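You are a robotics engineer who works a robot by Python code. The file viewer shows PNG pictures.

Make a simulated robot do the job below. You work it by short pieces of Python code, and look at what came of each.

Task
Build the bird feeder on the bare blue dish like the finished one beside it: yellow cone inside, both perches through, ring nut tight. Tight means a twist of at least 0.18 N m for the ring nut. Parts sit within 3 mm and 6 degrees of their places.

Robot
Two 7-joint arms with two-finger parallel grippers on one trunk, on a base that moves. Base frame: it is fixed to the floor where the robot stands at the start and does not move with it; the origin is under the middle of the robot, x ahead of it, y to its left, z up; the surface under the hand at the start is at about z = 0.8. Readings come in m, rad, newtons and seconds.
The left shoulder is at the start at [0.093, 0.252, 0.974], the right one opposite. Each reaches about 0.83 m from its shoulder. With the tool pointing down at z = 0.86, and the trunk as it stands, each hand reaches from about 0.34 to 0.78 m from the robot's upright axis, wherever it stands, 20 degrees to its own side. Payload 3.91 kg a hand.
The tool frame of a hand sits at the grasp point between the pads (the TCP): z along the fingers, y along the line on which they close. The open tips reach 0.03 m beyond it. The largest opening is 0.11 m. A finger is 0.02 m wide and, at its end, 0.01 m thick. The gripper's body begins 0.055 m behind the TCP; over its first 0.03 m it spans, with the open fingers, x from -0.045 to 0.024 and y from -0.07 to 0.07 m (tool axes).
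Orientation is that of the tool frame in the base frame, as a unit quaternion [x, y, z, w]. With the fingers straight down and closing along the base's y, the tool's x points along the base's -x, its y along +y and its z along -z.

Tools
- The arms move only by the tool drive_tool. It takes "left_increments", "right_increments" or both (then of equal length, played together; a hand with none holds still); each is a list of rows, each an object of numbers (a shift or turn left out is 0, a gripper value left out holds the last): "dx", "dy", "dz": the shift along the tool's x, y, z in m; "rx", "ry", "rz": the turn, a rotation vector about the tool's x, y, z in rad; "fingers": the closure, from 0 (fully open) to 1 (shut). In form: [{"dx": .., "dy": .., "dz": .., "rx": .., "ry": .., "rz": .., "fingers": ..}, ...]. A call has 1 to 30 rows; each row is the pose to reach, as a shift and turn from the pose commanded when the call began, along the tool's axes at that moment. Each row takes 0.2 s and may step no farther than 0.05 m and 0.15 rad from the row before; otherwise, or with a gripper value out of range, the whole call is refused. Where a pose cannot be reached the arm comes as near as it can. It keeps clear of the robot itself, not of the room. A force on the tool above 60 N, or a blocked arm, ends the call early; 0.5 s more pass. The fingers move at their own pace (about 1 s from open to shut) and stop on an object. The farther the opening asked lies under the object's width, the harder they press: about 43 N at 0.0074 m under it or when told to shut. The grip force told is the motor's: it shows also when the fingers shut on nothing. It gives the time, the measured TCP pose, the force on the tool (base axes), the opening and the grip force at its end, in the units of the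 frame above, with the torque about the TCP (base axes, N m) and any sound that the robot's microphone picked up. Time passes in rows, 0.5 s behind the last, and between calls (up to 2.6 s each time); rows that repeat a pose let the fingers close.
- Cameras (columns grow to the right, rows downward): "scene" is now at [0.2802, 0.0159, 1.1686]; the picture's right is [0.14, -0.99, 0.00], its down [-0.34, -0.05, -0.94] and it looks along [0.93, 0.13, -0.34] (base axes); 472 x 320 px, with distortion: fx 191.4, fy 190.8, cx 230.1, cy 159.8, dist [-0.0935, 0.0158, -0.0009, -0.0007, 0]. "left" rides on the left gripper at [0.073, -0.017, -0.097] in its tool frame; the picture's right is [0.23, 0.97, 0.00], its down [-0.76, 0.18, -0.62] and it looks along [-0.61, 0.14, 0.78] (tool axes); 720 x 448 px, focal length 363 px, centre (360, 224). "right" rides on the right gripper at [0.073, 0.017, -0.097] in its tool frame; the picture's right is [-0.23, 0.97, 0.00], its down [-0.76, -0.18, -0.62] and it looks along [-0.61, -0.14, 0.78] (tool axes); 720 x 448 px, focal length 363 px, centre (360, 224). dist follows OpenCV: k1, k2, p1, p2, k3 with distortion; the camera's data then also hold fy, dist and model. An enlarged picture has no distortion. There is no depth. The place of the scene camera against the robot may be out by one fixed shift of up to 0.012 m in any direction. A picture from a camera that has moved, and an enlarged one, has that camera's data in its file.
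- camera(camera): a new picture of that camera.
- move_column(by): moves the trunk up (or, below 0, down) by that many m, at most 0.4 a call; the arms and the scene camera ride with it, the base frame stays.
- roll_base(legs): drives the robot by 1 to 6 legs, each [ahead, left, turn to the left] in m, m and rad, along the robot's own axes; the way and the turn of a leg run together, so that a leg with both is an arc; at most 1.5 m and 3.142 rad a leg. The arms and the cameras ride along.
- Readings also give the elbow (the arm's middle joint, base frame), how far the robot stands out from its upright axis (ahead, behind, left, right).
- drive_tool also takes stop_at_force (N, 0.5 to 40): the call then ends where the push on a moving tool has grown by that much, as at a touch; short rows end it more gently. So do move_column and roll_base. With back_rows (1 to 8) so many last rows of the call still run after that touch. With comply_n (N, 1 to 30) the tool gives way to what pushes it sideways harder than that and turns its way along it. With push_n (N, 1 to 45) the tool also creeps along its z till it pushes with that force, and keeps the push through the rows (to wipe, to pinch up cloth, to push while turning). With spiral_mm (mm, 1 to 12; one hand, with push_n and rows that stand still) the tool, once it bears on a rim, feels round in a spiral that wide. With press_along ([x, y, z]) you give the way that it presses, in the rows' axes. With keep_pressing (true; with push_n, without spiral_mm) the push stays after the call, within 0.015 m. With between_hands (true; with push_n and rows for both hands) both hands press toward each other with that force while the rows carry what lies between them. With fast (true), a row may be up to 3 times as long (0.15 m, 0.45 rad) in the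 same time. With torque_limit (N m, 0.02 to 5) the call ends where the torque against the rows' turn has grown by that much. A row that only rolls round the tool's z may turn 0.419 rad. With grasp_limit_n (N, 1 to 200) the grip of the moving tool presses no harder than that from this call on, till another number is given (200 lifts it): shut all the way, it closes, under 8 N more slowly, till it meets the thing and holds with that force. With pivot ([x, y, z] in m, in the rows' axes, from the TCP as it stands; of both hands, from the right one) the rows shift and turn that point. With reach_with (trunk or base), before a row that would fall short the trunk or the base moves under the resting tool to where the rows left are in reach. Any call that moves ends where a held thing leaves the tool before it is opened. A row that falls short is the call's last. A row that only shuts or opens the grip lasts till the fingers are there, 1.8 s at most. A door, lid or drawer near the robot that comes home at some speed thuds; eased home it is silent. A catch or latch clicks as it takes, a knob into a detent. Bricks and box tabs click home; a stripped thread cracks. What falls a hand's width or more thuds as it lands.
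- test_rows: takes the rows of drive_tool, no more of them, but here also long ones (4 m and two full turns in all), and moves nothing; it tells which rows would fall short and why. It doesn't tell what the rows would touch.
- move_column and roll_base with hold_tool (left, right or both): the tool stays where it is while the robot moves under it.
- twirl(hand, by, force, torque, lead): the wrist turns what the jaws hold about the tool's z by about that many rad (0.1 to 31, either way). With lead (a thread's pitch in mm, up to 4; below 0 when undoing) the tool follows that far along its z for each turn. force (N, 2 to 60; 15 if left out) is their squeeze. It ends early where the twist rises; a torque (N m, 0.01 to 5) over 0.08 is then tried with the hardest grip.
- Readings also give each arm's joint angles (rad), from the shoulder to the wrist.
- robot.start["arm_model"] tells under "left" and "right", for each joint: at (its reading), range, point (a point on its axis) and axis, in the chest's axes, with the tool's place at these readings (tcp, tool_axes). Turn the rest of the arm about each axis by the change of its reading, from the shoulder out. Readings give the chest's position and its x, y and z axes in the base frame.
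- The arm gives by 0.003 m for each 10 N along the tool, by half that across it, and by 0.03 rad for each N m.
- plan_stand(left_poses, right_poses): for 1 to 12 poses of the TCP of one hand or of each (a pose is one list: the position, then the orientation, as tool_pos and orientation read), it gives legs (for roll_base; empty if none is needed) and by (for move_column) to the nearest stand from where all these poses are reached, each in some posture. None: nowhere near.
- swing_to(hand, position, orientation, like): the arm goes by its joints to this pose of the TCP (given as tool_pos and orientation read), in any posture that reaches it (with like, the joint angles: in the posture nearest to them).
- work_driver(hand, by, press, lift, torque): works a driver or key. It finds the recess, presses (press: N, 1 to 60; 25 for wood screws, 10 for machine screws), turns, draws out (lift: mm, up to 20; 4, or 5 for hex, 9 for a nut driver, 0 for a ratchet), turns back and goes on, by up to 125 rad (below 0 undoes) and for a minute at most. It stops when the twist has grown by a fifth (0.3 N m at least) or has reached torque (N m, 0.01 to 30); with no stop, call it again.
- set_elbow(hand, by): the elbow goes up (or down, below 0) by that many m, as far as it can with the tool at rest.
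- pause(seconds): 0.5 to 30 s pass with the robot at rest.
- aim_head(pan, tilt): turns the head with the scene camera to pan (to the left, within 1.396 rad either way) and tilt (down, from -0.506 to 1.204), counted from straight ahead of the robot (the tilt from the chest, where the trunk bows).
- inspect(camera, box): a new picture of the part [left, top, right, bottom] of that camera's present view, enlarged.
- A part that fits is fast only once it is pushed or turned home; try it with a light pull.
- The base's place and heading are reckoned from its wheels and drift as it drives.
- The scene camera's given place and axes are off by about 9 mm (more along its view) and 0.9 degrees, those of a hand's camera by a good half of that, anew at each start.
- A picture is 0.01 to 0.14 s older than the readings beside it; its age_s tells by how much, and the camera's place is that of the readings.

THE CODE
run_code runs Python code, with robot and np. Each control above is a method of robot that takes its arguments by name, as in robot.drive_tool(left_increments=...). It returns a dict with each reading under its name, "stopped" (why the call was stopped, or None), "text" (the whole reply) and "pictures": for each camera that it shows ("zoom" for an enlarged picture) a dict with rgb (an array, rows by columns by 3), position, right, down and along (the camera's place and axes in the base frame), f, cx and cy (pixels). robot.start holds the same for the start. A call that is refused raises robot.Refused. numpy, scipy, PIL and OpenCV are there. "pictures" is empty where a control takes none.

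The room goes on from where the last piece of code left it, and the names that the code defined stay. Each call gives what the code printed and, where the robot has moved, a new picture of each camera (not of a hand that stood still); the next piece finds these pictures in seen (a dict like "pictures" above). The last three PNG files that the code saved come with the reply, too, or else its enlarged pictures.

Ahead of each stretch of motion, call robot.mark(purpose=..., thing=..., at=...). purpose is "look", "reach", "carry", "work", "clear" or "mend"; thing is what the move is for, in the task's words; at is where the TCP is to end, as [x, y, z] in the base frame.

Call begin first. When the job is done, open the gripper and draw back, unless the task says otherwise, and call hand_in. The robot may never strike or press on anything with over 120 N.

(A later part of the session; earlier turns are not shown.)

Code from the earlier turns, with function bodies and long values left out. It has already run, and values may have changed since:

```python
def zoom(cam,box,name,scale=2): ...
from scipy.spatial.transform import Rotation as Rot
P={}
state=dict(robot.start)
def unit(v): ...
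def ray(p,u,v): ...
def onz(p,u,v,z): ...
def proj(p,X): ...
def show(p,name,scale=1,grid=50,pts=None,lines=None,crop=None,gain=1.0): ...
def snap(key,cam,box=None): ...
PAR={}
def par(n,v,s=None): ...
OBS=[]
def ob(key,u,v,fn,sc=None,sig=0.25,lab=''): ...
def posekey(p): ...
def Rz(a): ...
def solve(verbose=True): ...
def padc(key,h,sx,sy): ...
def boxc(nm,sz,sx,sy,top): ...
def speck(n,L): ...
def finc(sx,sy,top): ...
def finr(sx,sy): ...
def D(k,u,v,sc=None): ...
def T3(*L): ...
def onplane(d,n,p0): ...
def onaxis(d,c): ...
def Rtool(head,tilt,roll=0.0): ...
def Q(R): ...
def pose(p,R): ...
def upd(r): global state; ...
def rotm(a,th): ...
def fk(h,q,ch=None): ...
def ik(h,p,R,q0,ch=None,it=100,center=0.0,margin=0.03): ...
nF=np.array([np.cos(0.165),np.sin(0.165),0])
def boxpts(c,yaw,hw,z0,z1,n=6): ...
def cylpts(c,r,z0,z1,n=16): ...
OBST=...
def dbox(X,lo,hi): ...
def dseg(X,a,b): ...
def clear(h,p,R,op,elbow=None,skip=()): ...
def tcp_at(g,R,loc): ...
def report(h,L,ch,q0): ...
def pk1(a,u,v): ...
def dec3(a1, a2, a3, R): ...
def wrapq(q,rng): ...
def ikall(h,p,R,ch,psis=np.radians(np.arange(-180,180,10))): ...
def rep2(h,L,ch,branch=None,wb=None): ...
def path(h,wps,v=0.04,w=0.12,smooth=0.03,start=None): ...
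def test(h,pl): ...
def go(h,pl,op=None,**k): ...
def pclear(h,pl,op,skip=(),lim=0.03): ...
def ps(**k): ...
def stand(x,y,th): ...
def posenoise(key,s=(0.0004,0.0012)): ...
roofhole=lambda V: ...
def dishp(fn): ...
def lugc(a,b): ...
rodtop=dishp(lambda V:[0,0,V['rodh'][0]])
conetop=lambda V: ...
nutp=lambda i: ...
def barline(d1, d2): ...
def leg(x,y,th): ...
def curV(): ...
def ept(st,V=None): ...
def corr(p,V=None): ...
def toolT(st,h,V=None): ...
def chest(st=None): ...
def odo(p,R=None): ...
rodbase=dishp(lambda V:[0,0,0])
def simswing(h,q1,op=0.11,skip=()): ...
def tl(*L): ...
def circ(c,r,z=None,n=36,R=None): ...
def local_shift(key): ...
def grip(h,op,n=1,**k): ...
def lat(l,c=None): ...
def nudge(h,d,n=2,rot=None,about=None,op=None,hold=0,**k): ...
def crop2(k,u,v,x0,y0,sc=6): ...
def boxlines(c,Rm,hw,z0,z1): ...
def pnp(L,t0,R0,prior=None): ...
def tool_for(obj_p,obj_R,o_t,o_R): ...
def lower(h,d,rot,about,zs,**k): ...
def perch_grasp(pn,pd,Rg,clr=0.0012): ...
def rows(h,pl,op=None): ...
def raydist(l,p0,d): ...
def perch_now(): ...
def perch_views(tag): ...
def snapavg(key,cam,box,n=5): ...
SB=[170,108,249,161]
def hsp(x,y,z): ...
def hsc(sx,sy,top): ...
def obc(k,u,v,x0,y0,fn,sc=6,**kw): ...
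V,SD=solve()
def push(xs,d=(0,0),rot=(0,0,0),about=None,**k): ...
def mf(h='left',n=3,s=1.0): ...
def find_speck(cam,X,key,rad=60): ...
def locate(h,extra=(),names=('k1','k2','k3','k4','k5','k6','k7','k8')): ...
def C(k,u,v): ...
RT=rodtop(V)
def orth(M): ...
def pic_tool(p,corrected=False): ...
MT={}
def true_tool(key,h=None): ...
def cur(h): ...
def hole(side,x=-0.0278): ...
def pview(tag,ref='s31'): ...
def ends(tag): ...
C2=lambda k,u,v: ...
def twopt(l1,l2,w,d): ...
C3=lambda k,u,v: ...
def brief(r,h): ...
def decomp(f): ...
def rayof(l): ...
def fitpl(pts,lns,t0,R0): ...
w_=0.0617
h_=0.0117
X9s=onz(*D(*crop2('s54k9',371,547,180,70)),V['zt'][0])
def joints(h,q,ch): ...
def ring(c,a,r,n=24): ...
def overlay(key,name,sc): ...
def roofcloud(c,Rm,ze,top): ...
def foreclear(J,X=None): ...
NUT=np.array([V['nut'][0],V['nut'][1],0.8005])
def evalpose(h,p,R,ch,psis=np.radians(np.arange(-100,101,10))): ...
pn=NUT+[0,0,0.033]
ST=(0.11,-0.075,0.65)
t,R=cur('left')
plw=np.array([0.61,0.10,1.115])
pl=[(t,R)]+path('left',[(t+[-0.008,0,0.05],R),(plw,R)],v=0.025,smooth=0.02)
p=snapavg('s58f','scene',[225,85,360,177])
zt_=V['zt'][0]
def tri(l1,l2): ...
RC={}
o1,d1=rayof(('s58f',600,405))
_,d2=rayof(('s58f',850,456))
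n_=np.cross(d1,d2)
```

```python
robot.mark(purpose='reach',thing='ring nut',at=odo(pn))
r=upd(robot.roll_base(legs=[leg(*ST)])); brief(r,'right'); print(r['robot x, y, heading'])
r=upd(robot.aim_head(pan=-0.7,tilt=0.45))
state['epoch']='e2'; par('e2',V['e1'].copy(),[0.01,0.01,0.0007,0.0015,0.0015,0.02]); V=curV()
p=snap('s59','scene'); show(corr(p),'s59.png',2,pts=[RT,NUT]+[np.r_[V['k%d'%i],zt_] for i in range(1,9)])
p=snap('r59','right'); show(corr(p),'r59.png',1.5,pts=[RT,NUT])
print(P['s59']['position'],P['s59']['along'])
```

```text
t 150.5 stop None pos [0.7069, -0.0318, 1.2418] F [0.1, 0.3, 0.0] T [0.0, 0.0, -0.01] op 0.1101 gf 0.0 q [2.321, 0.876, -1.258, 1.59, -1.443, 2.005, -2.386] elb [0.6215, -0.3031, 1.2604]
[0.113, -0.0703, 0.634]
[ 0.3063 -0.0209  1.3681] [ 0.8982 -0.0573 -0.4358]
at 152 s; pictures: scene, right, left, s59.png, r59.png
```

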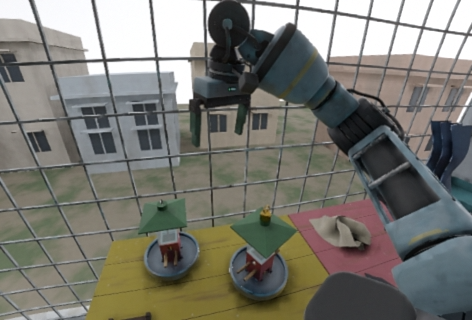

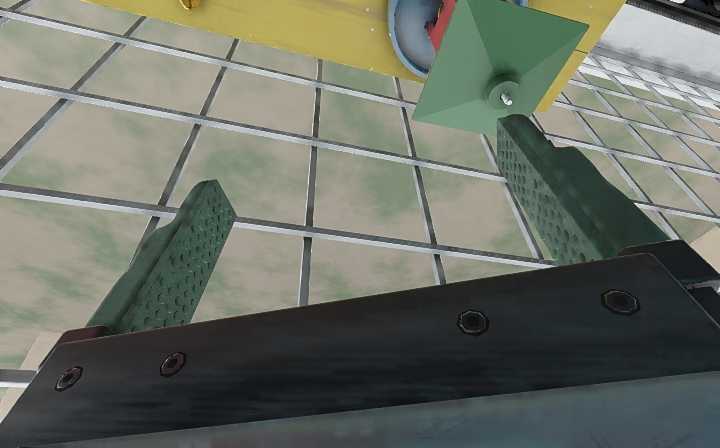

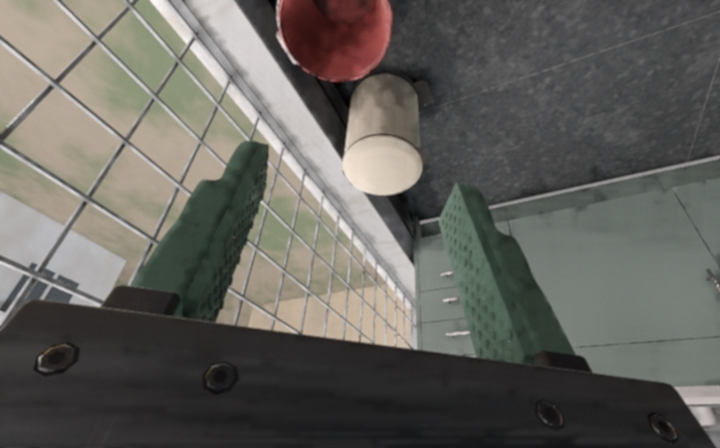

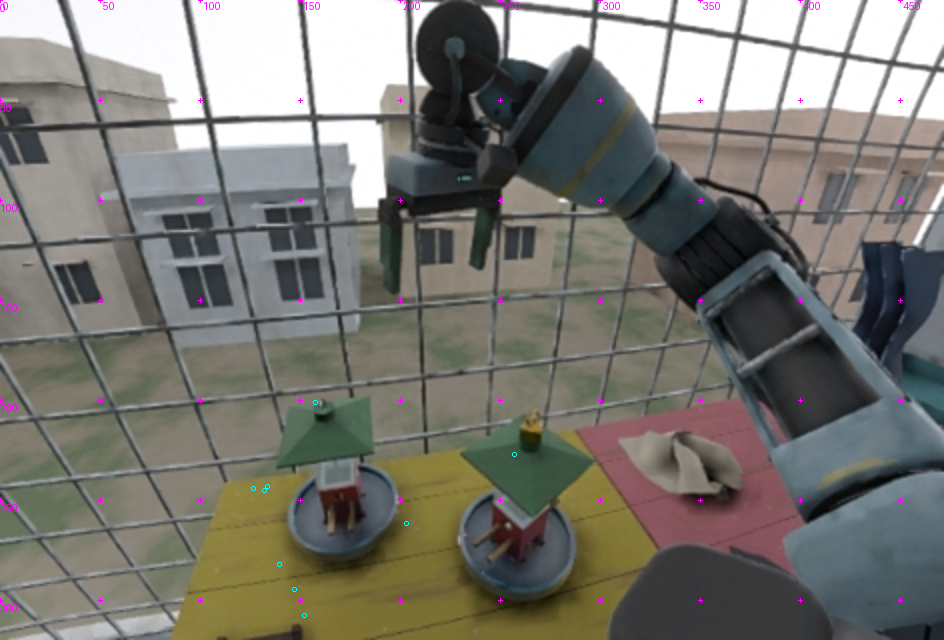

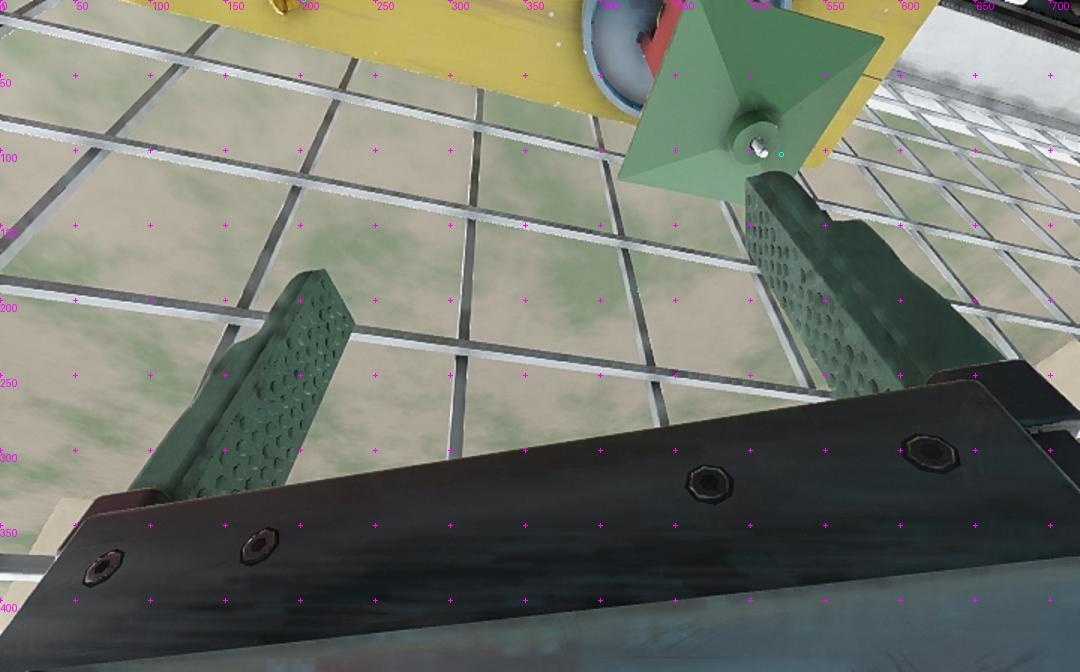

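```python
KP=[np.r_[V['k%d'%i],zt_] for i in range(1,9)]
p=snapavg('s59a','scene',[100,230,225,315]); show(corr(p),'a.png',2,grid=0,pts=KP,gain=1.4)
p=snapavg('s59b','scene',[122,188,201,241]); show(corr(p),'b.png',2,grid=0,pts=[RT],gain=1.4)
p=snapavg('r59a','right',[350,0,607,160]); show(corr(p),'c.png',1.5,grid=0,pts=[RT])
print(decomp(ob)); print(decomp(speck)); print(decomp(posenoise)); print(decomp(finr)); print(decomp(solve)); print(decomp(rodtop))
```

```text
sc pop_jump20 P key binary_s cam binary_s scene bool(==) pop_jump2 2 jump_for1 1.5 ->sc; OBS .append ('lab', 'key') u 0.5 + sc / 0.5 - v 0.5 + sc / 0.5 - ('fn', 'sig') build_tu6 call1 pop_top return_c0
n PAR contains1 pop_jump66 L 0 binary_s unpack_s3 ->('k', 'u'); ->v; P k binary_s cam binary_s scene bool(==) pop_jump2 2 jump_for1 1.5 ->sc; par n onz P k binary_s ('u', 'sc') / ('v', 'sc') / 0.8 call4 None 2 binary_s call2 pop_top L get_iter for_iter22 unpack_s3 ->('k', 'u'); ->v; ob ('k', 'u') v n build_tu1 <<np .array V n binary_s 0 binary_s V n binary_s 1 binary_s V zt binary_s 0 binary_s build_li3 call1 return_v>> make_fun set_func8 n ('lab',) call5 pop_top jump_bac24 end_for pop_top return_c0
posekey P key binary_s call1 ->nk; nk PAR contains1 pop_jump50 par nk np .zeros 6 call1 s 0 binary_s build_li1 3 * s 1 binary_s build_li1 3 * + call3 pop_top return_c0 return_c0
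sx sy build_tu2 <<np .array V fin binary_s 0 binary_s V fin binary_s 1 binary_s V zt binary_s 0 binary_s V finroof binary_s 0 binary_s + build_li3 call1 Rz V finroof binary_s 1 binary_s call1 np .array sx V roofsz binary_s 0 binary_s * sy V roofsz binary_s 1 binary_s * 0 build_li3 call1 @ + return_v>> make_fun set_func8 return_v
list PAR call1 ->names; names get_iter n swap2 build_li0 swap2 get_iter for_iter24 ->n; len PAR n binary_s 0 binary_s call1 list_app2 jump_bac26 end_for pop_top ->sizes; ->n; np .cumsum 0 build_li1 sizes + call1 ->idx; idx names build_tu2 <<enumerate names call1 get_iter i n swap3 build_ma0 swap2 get_iter for_iter19 unpack_s2 ->('i', 'n'); ('n', 'x') idx i binary_s idx i 1 + binary_s binary_s map_add2 jump_bac21 end_for pop_top swap3 ->n; ->i; return_v swap2 pop_top swap3 ->n; ->i; reraise0>> make_fun set_func8 ->un; names un build_tu2 <<un x call1 ->V; build_ma0 ->cache; build_li0 ->r; OBS get_iter for_iter98 unpack_s6 ->('lab', 'key'); ->('u', 'v'); ->('fn', 'sig'); ('key', 'cache') contains1 pop_jump21 corr P key binary_s V call2 ('cache', 'key') ->None; ('cache', 'key') binary_s ->q; r .append proj ('q', 'fn') V call1 call2 0 binary_s ('u', 'v') build_li2 - F0 q cam binary_s binary_s * q f binary_s / sig / call1 pop_top jump_bac100 end_for pop_top EXTRA get_iter for_iter44 ->('e', 'r'); .append np .atleast_1d e V call1 call1 call1 pop_top jump_bac46 end_for pop_top names get_iter for_iter63 ->n; PAR n binary_s 2 binary_s pop_jump2 jump_bac18 r .append ('V', 'n') binary_s PAR n binary_s 1 binary_s - PAR n binary_s 2 binary_s / call1 pop_top jump_bac65 end_for pop_top np .concatenate r call1 return_v>> make_fun set_func8 ->res; np .concatenate names get_iter n swap2 build_li0 swap2 get_iter for_iter15 ->n; PAR n binary_s 0 binary_s list_app2 jump_bac17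 end_for pop_top swap2 ->n; call1 ->x0; least_squares ('res', 'x0') 0.01 soft_l1 2.0 ('x_scale', 'loss', 'f_scale') call5 ->s; un s .x call1 ->V; names get_iter for_iter31 ->('n', 'V'); n binary_s .copy call0 PAR n binary_s 0 ->None; jump_bac33 end_for pop_top np .linalg .pinv s .jac .T s .jac @ call1 ->C; un np .sqrt np .diag C call1 call1 call1 ->SD; res s .x call1 ->r; verbose to_bool pop_jump192 print rms np .sqrt np .mean r None 2 len OBS call1 * binary_s 2 ** call1 call1 call2 pop_top enumerate OBS call1 get_iter for_iter101 unpack_s2 ->('i', 'o'); np .linalg .norm r 2 i * 2 i * 2 + binary_s call1 2.5 bool(>) pop_jump2 jump_bac54 print big o 0 binary_s o 1 binary_s r 2 i * 2 i * 2 + binary_s .round 1 call1 call4 pop_top jump_bac103 end_for pop_top ('V', 'SD') build_tu2 return_v swap2 pop_top swap2 ->n; reraise0 swap2 pop_top swap2 ->n; reraise0
np .array V dish binary_s 0 binary_s V dish binary_s 1 binary_s V zt binary_s 0 binary_s V floor binary_s 0 binary_s + build_li3 call1 Rz V dish binary_s 2 binary_s call1 np .array fn V call1 call1 @ + return_v
at 152 s; pictures: a.png, b.png, c.png
```

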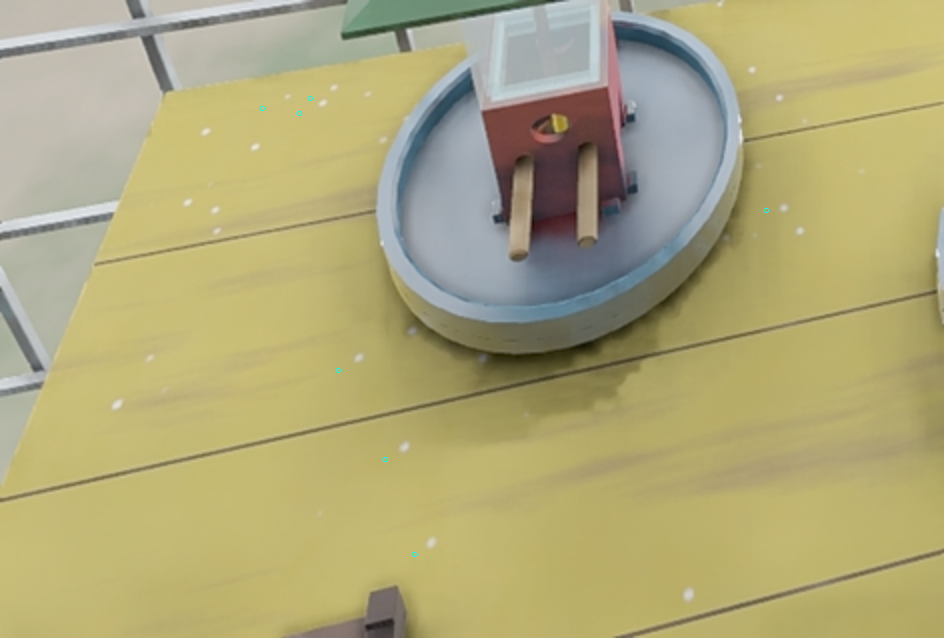

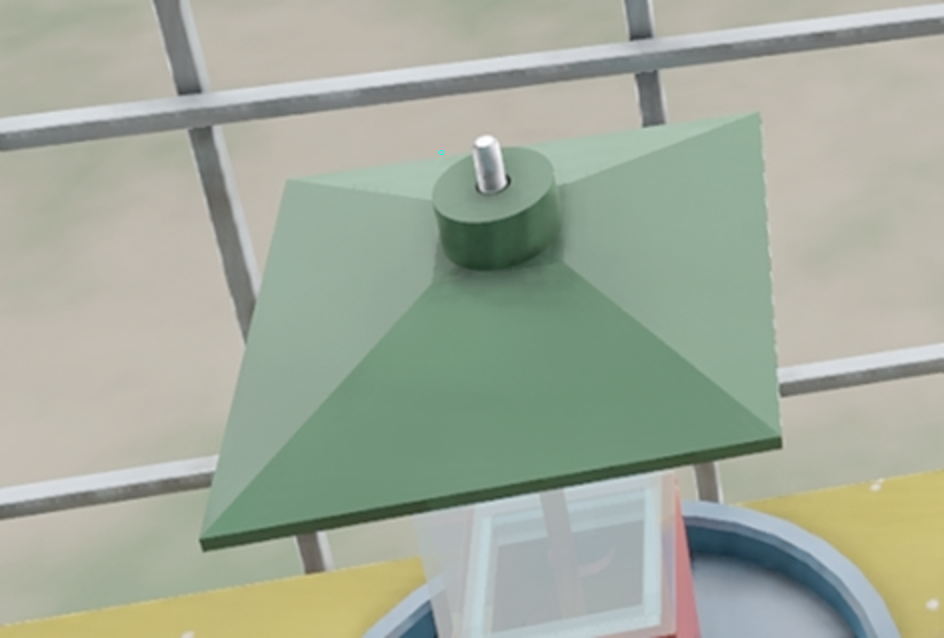

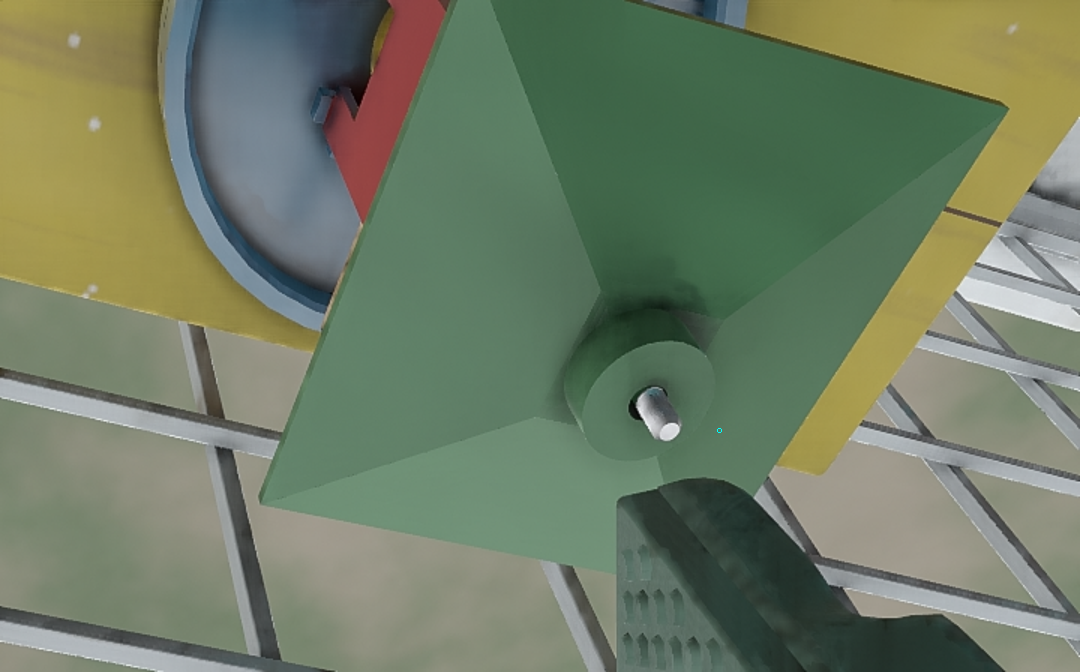

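```python
par('rf',np.array([0.7175,0.1374,0.9765,0,0,0.185]))
def rfp(x): 
    x=np.array(x,float); return lambda V: V['rf'][:3]+Rot.from_rotvec(V['rf'][3:]).as_matrix()@x
RFC={'mm':(-w_,-w_,h_),'mp':(-w_,w_,h_),'pm':(w_,-w_,h_),'pp':(w_,w_,h_),'hole':(0,0,0.0475)}
par('tip',RT.copy())
tipf=lambda V:V['tip']
for key,dd in {'s59b':{'mp':(201,538),'mm':(781,435),'pm':(760,113),'pp':(286,180),'tip':(485,141)},
  'r59a':{'mp':(1009,108),'pm':(264,504),'hole':(648,403),'tip':(668,431)},
  's58':{'mm':(613,449),'mp':(198,371),'pm':(750,235),'pp':(380,174),'tip':(471.5,142)},
  'l58r':{'mm':(143,43),'mp':(918,210),'pm':(118,531),'pp':(671,626),'tip':(445,607)}}.items():
    for nm,(u,v) in dd.items(): ob(key,u,v,tipf if nm=='tip' else rfp(RFC[nm]),sig=0.12 if key[0]=='s' else 0.25,lab='rf'+nm)
for nm,uv in {'k1':(431,542),'k2':(404,447),'k3':(359,358),'k4':(323,103),'k5':(334,87),'k8':(784,208)}.items(): speck(nm,[('s59a',*uv)])
speck('m1',[('s58b',820,470),('s59a',780,98),('r59a',74,40)])
speck('m2',[('s58b',803,423),('s59a',752,70),('r59a',94,124)])
speck('m3',[('s59a',150,358),('r59a',1012,29)])
speck('m4',[('s58b',113,224),('s59a',206,131),('l58r',1030,229)])
speck('m5',[('s58b',158,262),('s59a',255,147),('l58r',973,170)])
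speck('k3',[('s58b',175,521)]); speck('k8',[('s58b',748,595)])
PAR.pop(posekey(P['s58']),None); PAR.pop(posekey(P['l58r']),None)
posenoise('s58',(0.0015,0.0012)); posenoise('l58r',(0.0008,0.002)); posenoise('r59a',(0.0008,0.002)); posenoise('s59a',(0.0015,0.0012))
import time; t0=time.time()
# drop pose-noise entries that no observation uses
used={posekey(P[o[1]]) for o in OBS}
for k in [k for k in PAR if k.startswith('n_') and k not in used]: PAR.pop(k)
V,SD=solve(); print(time.time()-t0)
for k in ['e1','e2','rf','tip','c_right','c_scene','c_left','nut','fin','finroof','zt',posekey(P['r59a']),posekey(P['s59a'])]: print(k,V[k],SD[k])
print(rodtop(V),rodbase(V))
```

```text
rms 0.4104269556483366
49.79347324371338
e1 [ 0.0007 -0.0014 -0.     -0.0003 -0.0003 -0.0077] [0.0005 0.0005 0.0004 0.0009 0.0009 0.0012]
e2 [-0.0024  0.0077  0.0002 -0.0012  0.0002  0.0118] [0.0011 0.0011 0.0006 0.0013 0.0013 0.0022]
rf [ 0.718   0.138   0.9765 -0.0014  0.0013  0.1859] [0.0006 0.0005 0.001  0.0023 0.0022 0.0022]
tip [0.7176 0.1381 1.037 ] [0.0007 0.0006 0.001 ]
c_right [ 0.0025  0.0009 -0.0007  0.0043 -0.0028  0.0023] [0.0004 0.0007 0.0007 0.0012 0.0012 0.0011]
c_scene [ 0.0027  0.0108 -0.0042 -0.0039  0.0133 -0.0014] [0.0005 0.0009 0.0005 0.0011 0.0011 0.0007]
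c_left [ 0.0006 -0.0044  0.0044  0.0055 -0.0028  0.0044] [0.0004 0.0007 0.0007 0.001  0.001  0.001 ]
nut [ 0.8337 -0.1747  0.0171  0.0275] [0.0008 0.0005 0.0005 0.0005]
fin [ 0.6492 -0.1323 -0.9327] [0.0005 0.0003 0.0036]
finroof [ 0.1874 -0.935 ] [0.0004 0.0023]
zt [0.8005] [0.0009]
n_right_152.50 [ 0.0001  0.0002 -0.0002  0.0007  0.0005  0.001 ] [0.0007 0.0007 0.0007 0.0017 0.0016 0.0016]
n_scene_152.50 [ 0.     -0.      0.0003  0.0002  0.0001 -0.0006] [0.001  0.0009 0.001  0.001  0.0011 0.0011]
[0.7171 0.1378 1.037 ] [0.7171 0.1378 0.8146]
at 152 s; pictures: none, as the robot has not moved
```

```python
RT=V['tip'].copy(); NUT=np.array([V['nut'][0],V['nut'][1],V['zt'][0]])
def boxl(lo,hi,t,R):
    L=[]; c=[lo,hi]
    for ax in range(3):
        for i in (0,1):
            for j in (0,1):
                o=[a for a in range(3) if a!=ax]; A=np.zeros(3);B=np.zeros(3)
                A[ax]=lo[ax];B[ax]=hi[ax];A[o[0]]=B[o[0]]=c[i][o[0]];A[o[1]]=B[o[1]]=c[j][o[1]]
                L.append([t+R@A,t+R@B])
    return L
def handlines(h,t,R):
    mt,mR=MT[h]
    return boxl([-0.045,-0.057,-0.1],[0.024,0.057,-0.055],t,R)+boxl([-0.016,-0.016,-0.026],[0.016,0.016,0.002],t+R@mt,R@mR)
t,R=cur('right'); print(t,R,np.arctan2(-R[0,1],R[1,1]))
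p=snapavg('s59h','scene',[150,35,310,143]); show(corr(p),'a.png',2,grid=0,lines=handlines('right',t,R),gain=1.8)
tl,Rl=true_tool('l57z'); show(corr(P['s57w']),'b.png',2,grid=0,lines=handlines('left',tl,Rl),gain=1.4)
```

```text
[ 0.7045 -0.0242  1.2413] [[-0.7844 -0.6044  0.1392]
 [-0.5949  0.7966  0.1073]
 [-0.1757  0.0013 -0.9844]] 0.6490755204037868
at 152 s; pictures: a.png, b.png
```

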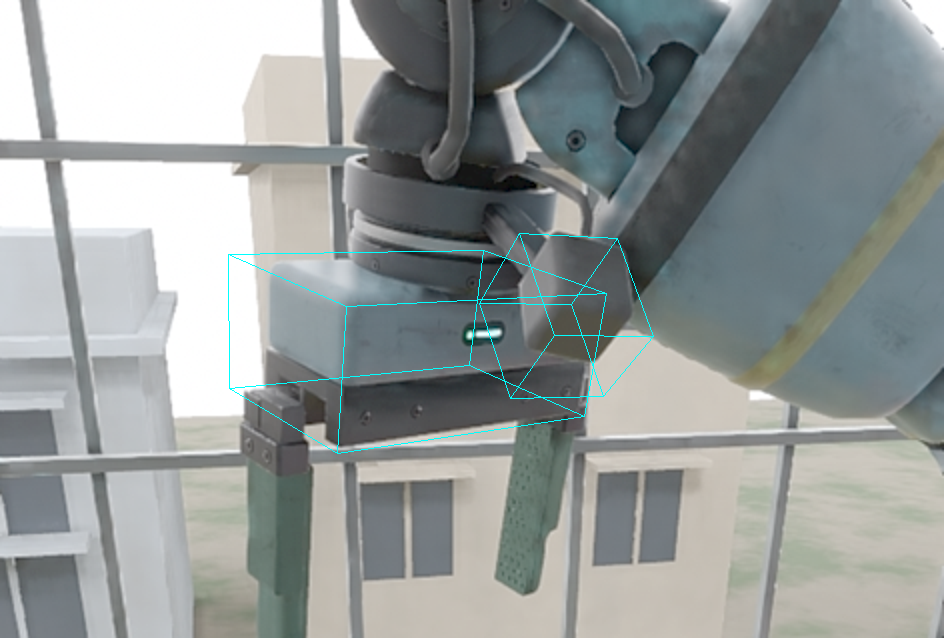

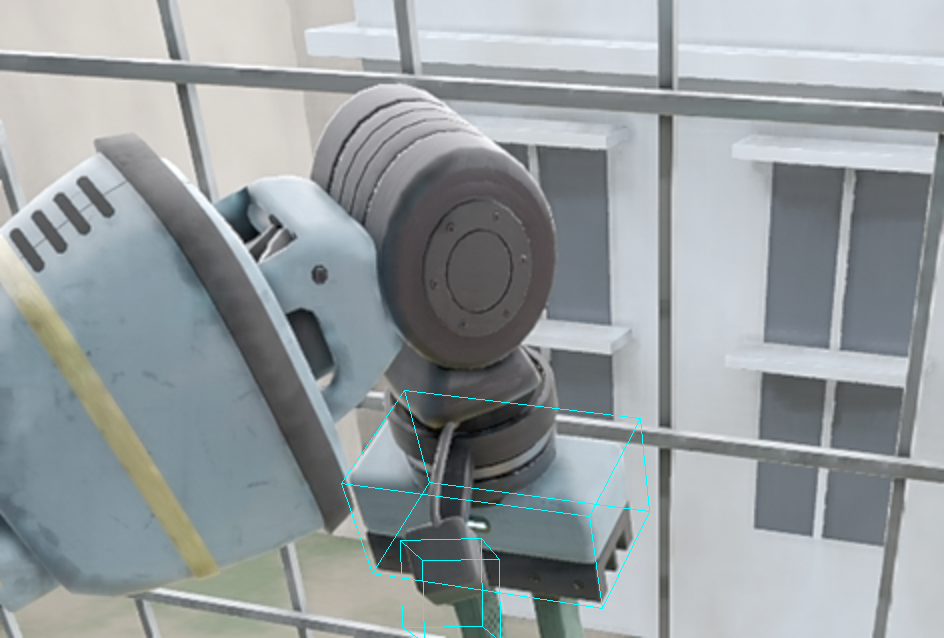

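```python
Rn=Rtool(0.42,0); pn=NUT+[0,0,0.034]
tF=np.array([-nF[1],nF[0],0])
def handclear(p,R):
    c=p+R@np.array([0.085,0.02,-0.113]); X=OBST['fin']
    return round(float(np.linalg.norm(X-c,axis=1).min()-0.021),3), round(float(dseg((X-p)@R,np.array([0.04,0.009,-0.135]),np.array([0.075,0.017,-0.135]))-0.008),3)
for z in [0.1,0.08,0.06,0.04,0.02,0]: print(z,handclear(pn+[0,0,z],Rn),clear('right',pn+[0,0,z],Rn,0.05))
pa=pn+[0,0,0.095]-0.008*tF-0.003*nF
pl=path('right',[(pa+np.array([0,0,0.17])-0.012*nF,Rn),(pa,Rn)],v=0.035,smooth=0.04)
for p_,R_ in pl: print(p_.round(3),handclear(p_,R_))
test('right',pl); pclear('right',pl,0.07)
for pp_ in (pa,pn):
    sol,d=evalpose('right',pp_,Rn,chest(),np.radians(np.arange(50,131,10)))
    print(round(d,3),[(s[0],round(float(s[2]),2),round(float(s[3]),3),round(float(s[4][2]),2)) for s in sol if s[1][1]<1.57 and s[1][5]>0])
```

```text
0.1 (0.053, 0.087) {'fin': ('cam', 0.041), 'rod': ('body', 0.274), 'dish': ('fing+', 0.225), 'tube': ('body', 0.242), 'red': ('body', 0.26), 'roof': ('body', 0.202), 'perch': ('fing+', 0.275), 'fence': ('g', 0.002), 'camz': ('c', 0.211)}
0.08 (0.038, 0.071) {'fin': ('cam', 0.028), 'rod': ('body', 0.274), 'dish': ('fing+', 0.219), 'tube': ('body', 0.242), 'red': ('body', 0.254), 'roof': ('body', 0.202), 'perch': ('body', 0.27), 'fence': ('g', 0.002), 'camz': ('c', 0.191)}
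0.06 (0.028, 0.057) {'fin': ('cam', 0.02), 'rod': ('body', 0.274), 'dish': ('fing+', 0.215), 'tube': ('body', 0.242), 'red': ('body', 0.249), 'roof': ('body', 0.202), 'perch': ('body', 0.263), 'fence': ('g', 0.002), 'camz': ('c', 0.171)}
0.04 (0.023, 0.046) {'fin': ('cam', 0.019), 'rod': ('body', 0.274), 'dish': ('fing+', 0.212), 'tube': ('body', 0.242), 'red': ('body', 0.245), 'roof': ('body', 0.203), 'perch': ('body', 0.256), 'fence': ('g', 0.002), 'camz': ('c', 0.151)}
0.02 (0.026, 0.041) {'fin': ('cam', 0.024), 'rod': ('body', 0.274), 'dish': ('body', 0.21), 'tube': ('body', 0.242), 'red': ('body', 0.243), 'roof': ('body', 0.206), 'perch': ('body', 0.251), 'fence': ('g', 0.002), 'camz': ('c', 0.131)}
0 (0.036, 0.044) {'fin': ('cam', 0.035), 'rod': ('body', 0.274), 'dish': ('body', 0.203), 'tube': ('body', 0.242), 'red': ('body', 0.242), 'roof': ('body', 0.211), 'perch': ('body', 0.248), 'fence': ('g', 0.002), 'camz': ('c', 0.111)}
[ 0.712 -0.034  1.233] (0.249, 0.284)
[ 0.726 -0.053  1.216] (0.231, 0.267)
[ 0.741 -0.075  1.197] (0.213, 0.249)
[ 0.756 -0.096  1.178] (0.196, 0.232)
[ 0.772 -0.118  1.159] (0.181, 0.217)
[ 0.787 -0.139  1.14 ] (0.168, 0.204)
[ 0.801 -0.158  1.119] (0.157, 0.193)
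[ 0.813 -0.173  1.096] (0.145, 0.181)
[ 0.82  -0.181  1.069] (0.129, 0.164)
[ 0.824 -0.184  1.038] (0.11, 0.144)
[ 0.827 -0.184  1.006] (0.094, 0.125)
[ 0.829 -0.184  0.974] (0.084, 0.111)
[ 0.831 -0.183  0.944] (0.064, 0.099)
[ 0.832 -0.183  0.93 ] (0.053, 0.086)
14 rows: every row is in reach
{'fence': ('g', 0.005, 13)}
0.53 [(60, 0.07, 0.108, 1.23), (70, 0.26, 0.106, 1.21), (80, 0.28, 0.103, 1.18), (90, 0.28, 0.099, 1.14), (100, 0.26, 0.095, 1.11), (110, 0.23, 0.087, 1.08), (120, 0.18, 0.078, 1.05), (130, 0.08, 0.064, 1.03)]
0.551 [(50, 0.07, 0.052, 1.2), (60, 0.23, 0.052, 1.17), (70, 0.25, 0.051, 1.15), (80, 0.26, 0.049, 1.12), (90, 0.25, 0.043, 1.09), (100, 0.22, 0.036, 1.07), (110, 0.18, 0.03, 1.04), (120, 0.13, 0.023, 1.01), (130, 0.06, 0.016, 0.99)]
at 152 s; pictures: scene
```

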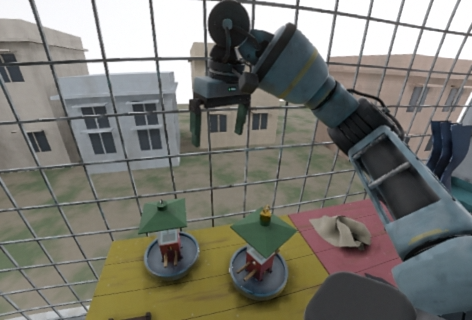

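```python
Rn=Rtool(0.40,0)
pa=pn+[0,0,0.095]-0.006*tF-0.004*nF
pl=path('right',[(pa+np.array([0,0,0.17])-0.018*nF,Rn),(pa,Rn)],v=0.033,smooth=0.04)
robot.mark(purpose='reach',thing='ring nut',at=odo(pn))
r=go('right',pl,op=0.06)
p=snap('r60','right'); show(corr(p),'r60.png',1.5,grid=0,pts=[NUT,NUT+[0,0,0.0189]])
t,R=cur('right')
p=snapavg('s60','scene',[200,110,380,232]); show(corr(p),'s60.png',2,grid=0,gain=1.5)
J,_=joints('right',state['right_joint angles'],chest()); print(foreclear(J),J[3][0])
```

```text
t 155.7 stop None pos [0.8314, -0.1924, 0.9321] F [0.4, 1.0, 0.2] T [0.0, 0.02, -0.01] op 0.0604 gf 0.0 q [1.918, 1.204, -1.642, 1.4, -1.573, 1.442, -2.704] elb [0.6014, -0.3962, 1.1612]
  | right joints allow a turn about the tool's z of: [5.585, -0.175]
   off target mm [ 0.8 -1.1  1. ] mrad [ 0.5 -2.8  5.3]
0.10307967685220408 [ 0.607  -0.3905  1.1632]
at 156 s; pictures: scene, right, r60.png, s60.png
```

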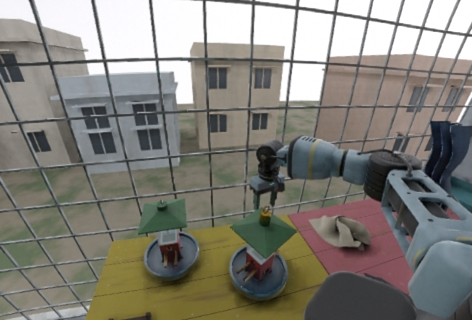

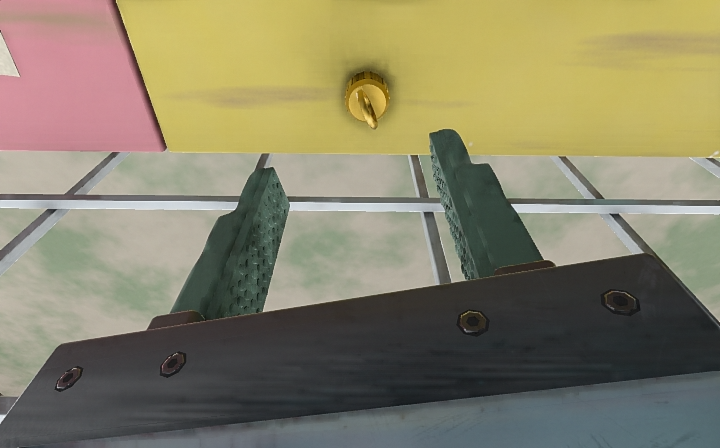

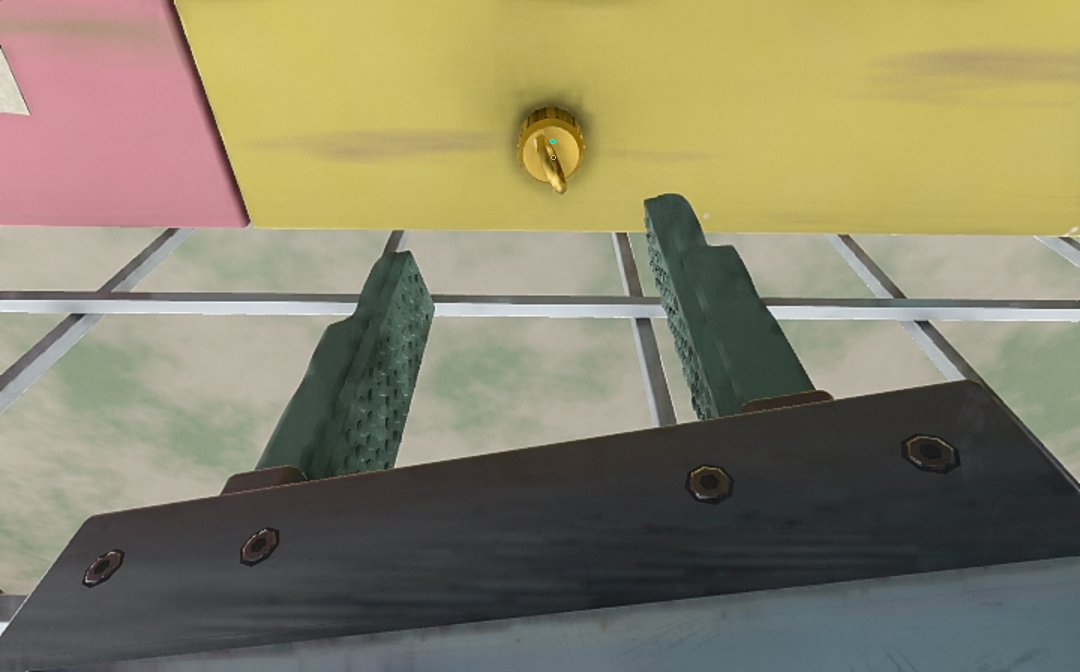

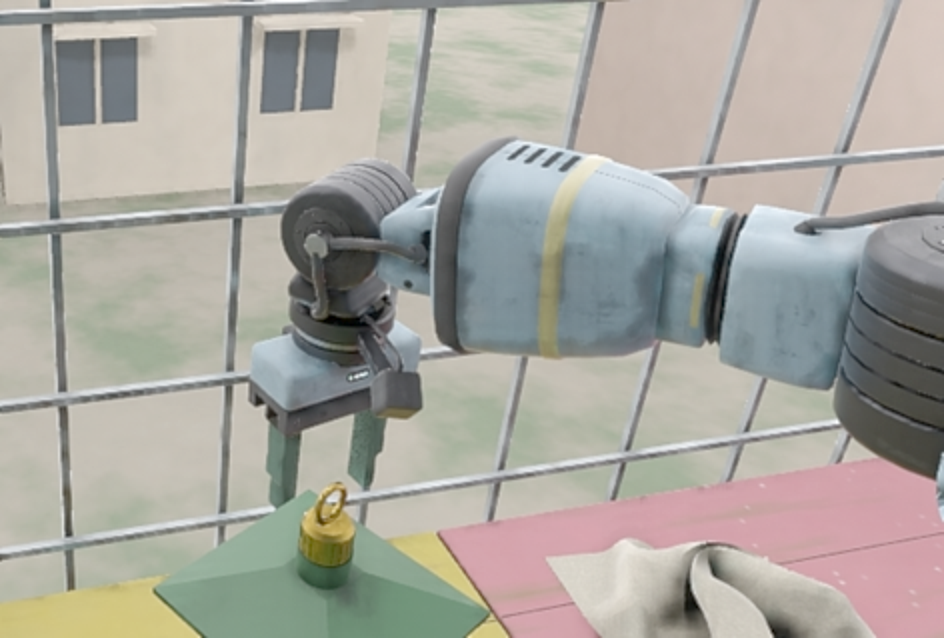

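```python
p=snapavg('r60n','right',[308,60,428,135]); 
show(corr(p),'a.png',1.5,grid=0,lines=[circ(NUT,0.0135,NUT[2]+0.001),circ(NUT,0.0135,NUT[2]+0.0145),circ(NUT,0.011,NUT[2]+0.0185)])
def rayplane_line(l1,l2,l3):
    o1,d1=rayof(l1); _,d2=rayof(l2); X=onplane(D(*l3),np.cross(d1,d2),o1); return X,X@nF
print(rayplane_line(('s60',0,556),('s60',840,425),('r60',540,305)))
print(rayplane_line(('s58f',600,405),('s58f',850,456),('r60',300,303)))
```

```text
(array([ 0.9017, -0.1681,  0.8225]), np.float64(0.861841595243995))
(array([ 0.9162, -0.2758,  0.8272]), np.float64(0.8584734019934733))
at 156 s; pictures: a.png
```

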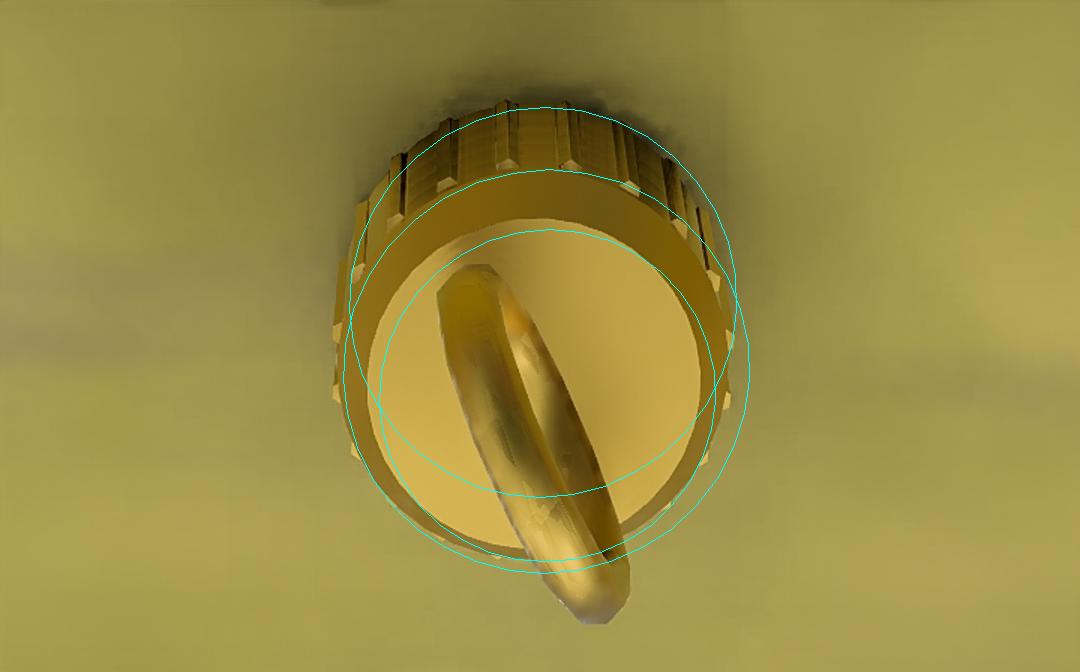

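```python
Xn=onz(*D('r60n',534,383),NUT[2]+0.018); print(Xn)
pn=np.array([Xn[0],Xn[1],NUT[2]+0.034])
t,R=cur('right')
pl=path('right',[(pn+[0,0,0.035]-0.004*tF-0.002*nF,Rn),(pn+[0,0,0.012],Rn),(pn,Rn)],v=0.01,smooth=0.008)
test('right',pl)
r=go('right',pl,op=0.046,stop_at_force=5)
p=snap('r61','right'); show(corr(p),'r61.png',1.5,grid=0)
p=snapavg('r61n','right',[280,160,440,290]); 
t,R=cur('right'); Xn0=np.r_[Xn[:2],NUT[2]]
show(corr(p),'a.png',1.5,grid=0,lines=[circ(Xn0,0.013,NUT[2]),circ(Xn0,0.013,NUT[2]+0.015),circ(Xn0,0.011,NUT[2]+0.018),[t+R@[0,0,0.034],t+R@[0,0,0.016]]])
p=snapavg('s61','scene',[200,140,380,262]); show(corr(p),'s61.png',2,grid=0,gain=1.5)
J,_=joints('right',state['right_joint angles'],chest()); print(foreclear(J),J[3][0])
```

```text
[ 0.8328 -0.1758  0.8185]
11 rows: every row is in reach
t 160.1 stop None pos [0.8334, -0.1844, 0.8329] F [0.2, 0.6, -0.1] T [0.01, 0.02, 0.01] op 0.0465 gf 0.0 q [1.765, 1.114, -1.721, 1.281, -1.566, 1.215, -2.717] elb [0.6114, -0.3733, 1.1318]
  | right joints allow a turn about the tool's z of: [5.585, -0.175]
   off target mm [ 0.7  0.2 -0.4] mrad [-1.1 -2.9 -4.4]
0.04982023328847703 [ 0.6157 -0.3633  1.1311]
at 160 s; pictures: scene, right, r61.png, a.png, s61.png
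```

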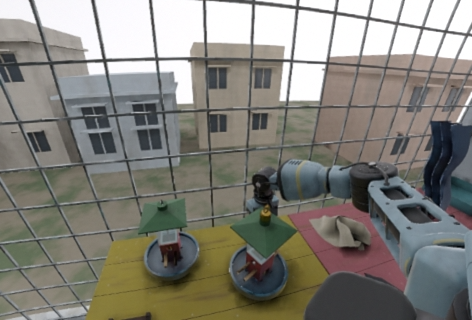

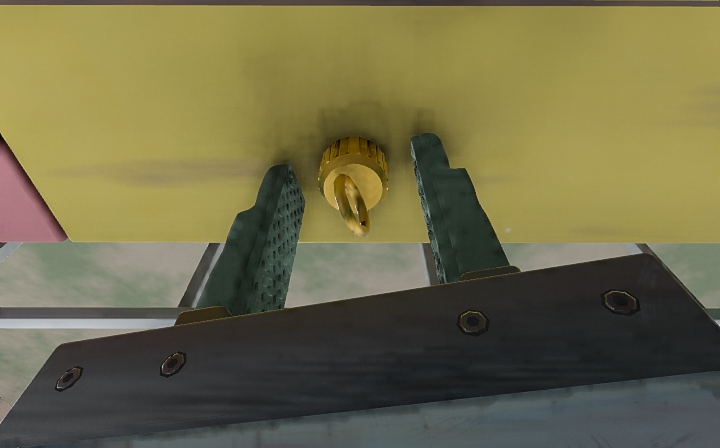

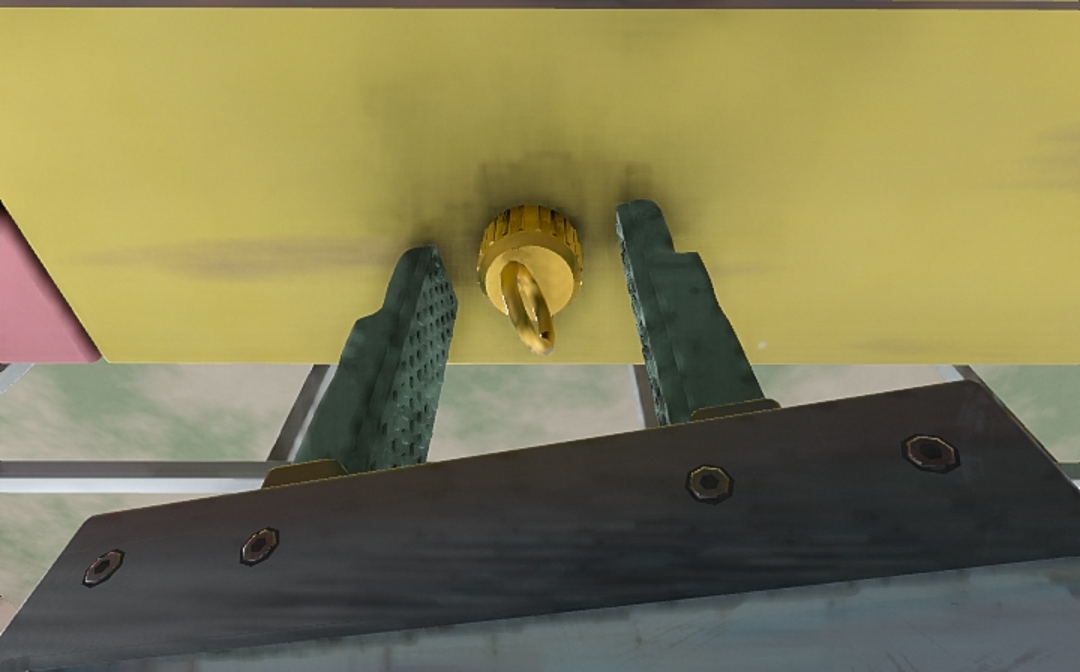

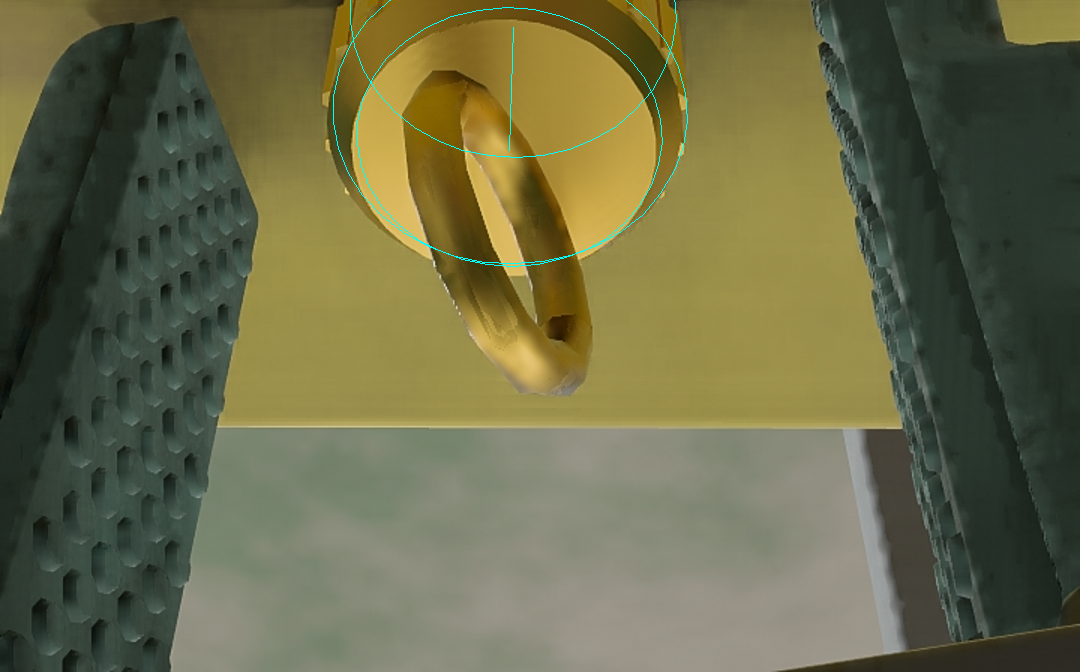

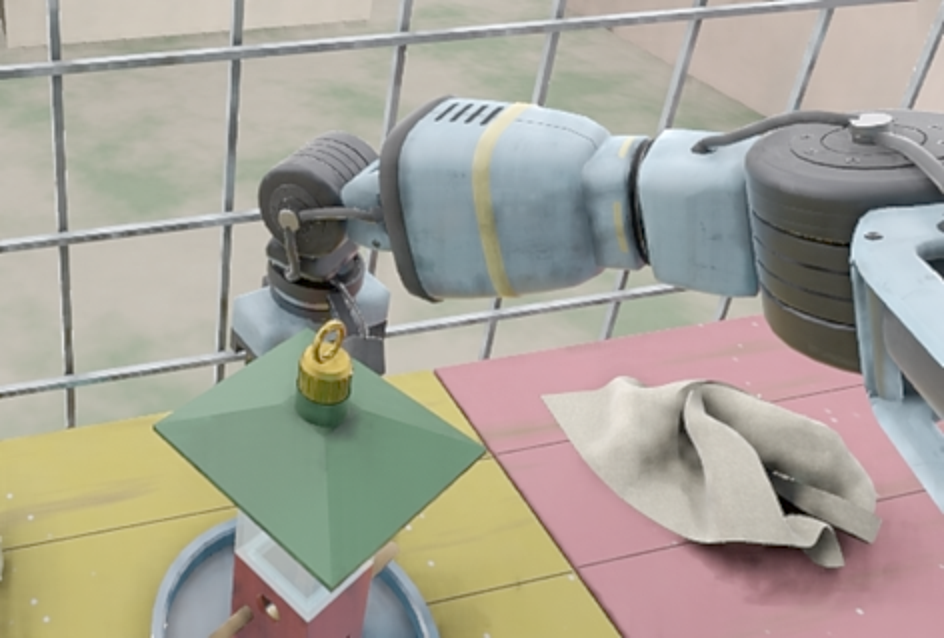

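```python
q=corr(P['r61n'])
print((proj(q,np.array([t+R@[sx*0.01,-0.02325,0.03] for sx in(1,-1)]))+0.5)*1.5-0.5)
for uv in [(176,17),(258,215),(170,670),(10,560)]:
    X=onplane(D('r61n',*uv),R[:,1],t-0.02325*R[:,1]); print(R.T@(X-t))
print('nut top in tool',R.T@(onz(*D('r61n',504,147),NUT[2]+0.018)-t))
r=grip('right',0.0,1,grasp_limit_n=30)
p=snapavg('r62n','right',[265,125,449,240]); t,R=cur('right')
show(corr(p),'a.png',1.5,grid=0,lines=[[t+R@[0,0,0.034],t+R@[0,0,0.016]]])
```

```text
[[188.0613   2.5146]
 [270.2117 210.9934]]
[ 0.0109 -0.0233  0.0261]
[-0.0081 -0.0232  0.0267]
[-0.009  -0.0233 -0.0211]
[ 0.0105 -0.0233 -0.0305]
nut top in tool [ 0.0006 -0.0003  0.0156]
t 161.7 stop None pos [0.8335, -0.1844, 0.8329] F [0.0, -0.6, 0.2] T [0.01, -0.03, 0.04] op 0.0249 gf 25.4 q [1.765, 1.114, -1.721, 1.281, -1.566, 1.215, -2.717] elb [0.6114, -0.3733, 1.1318]
  | right_mean force: [0.0, -0.13, -0.02]
  | right joints allow a turn about the tool's z of: [5.585, -0.175]
at 162 s; pictures: scene, right, a.png
```

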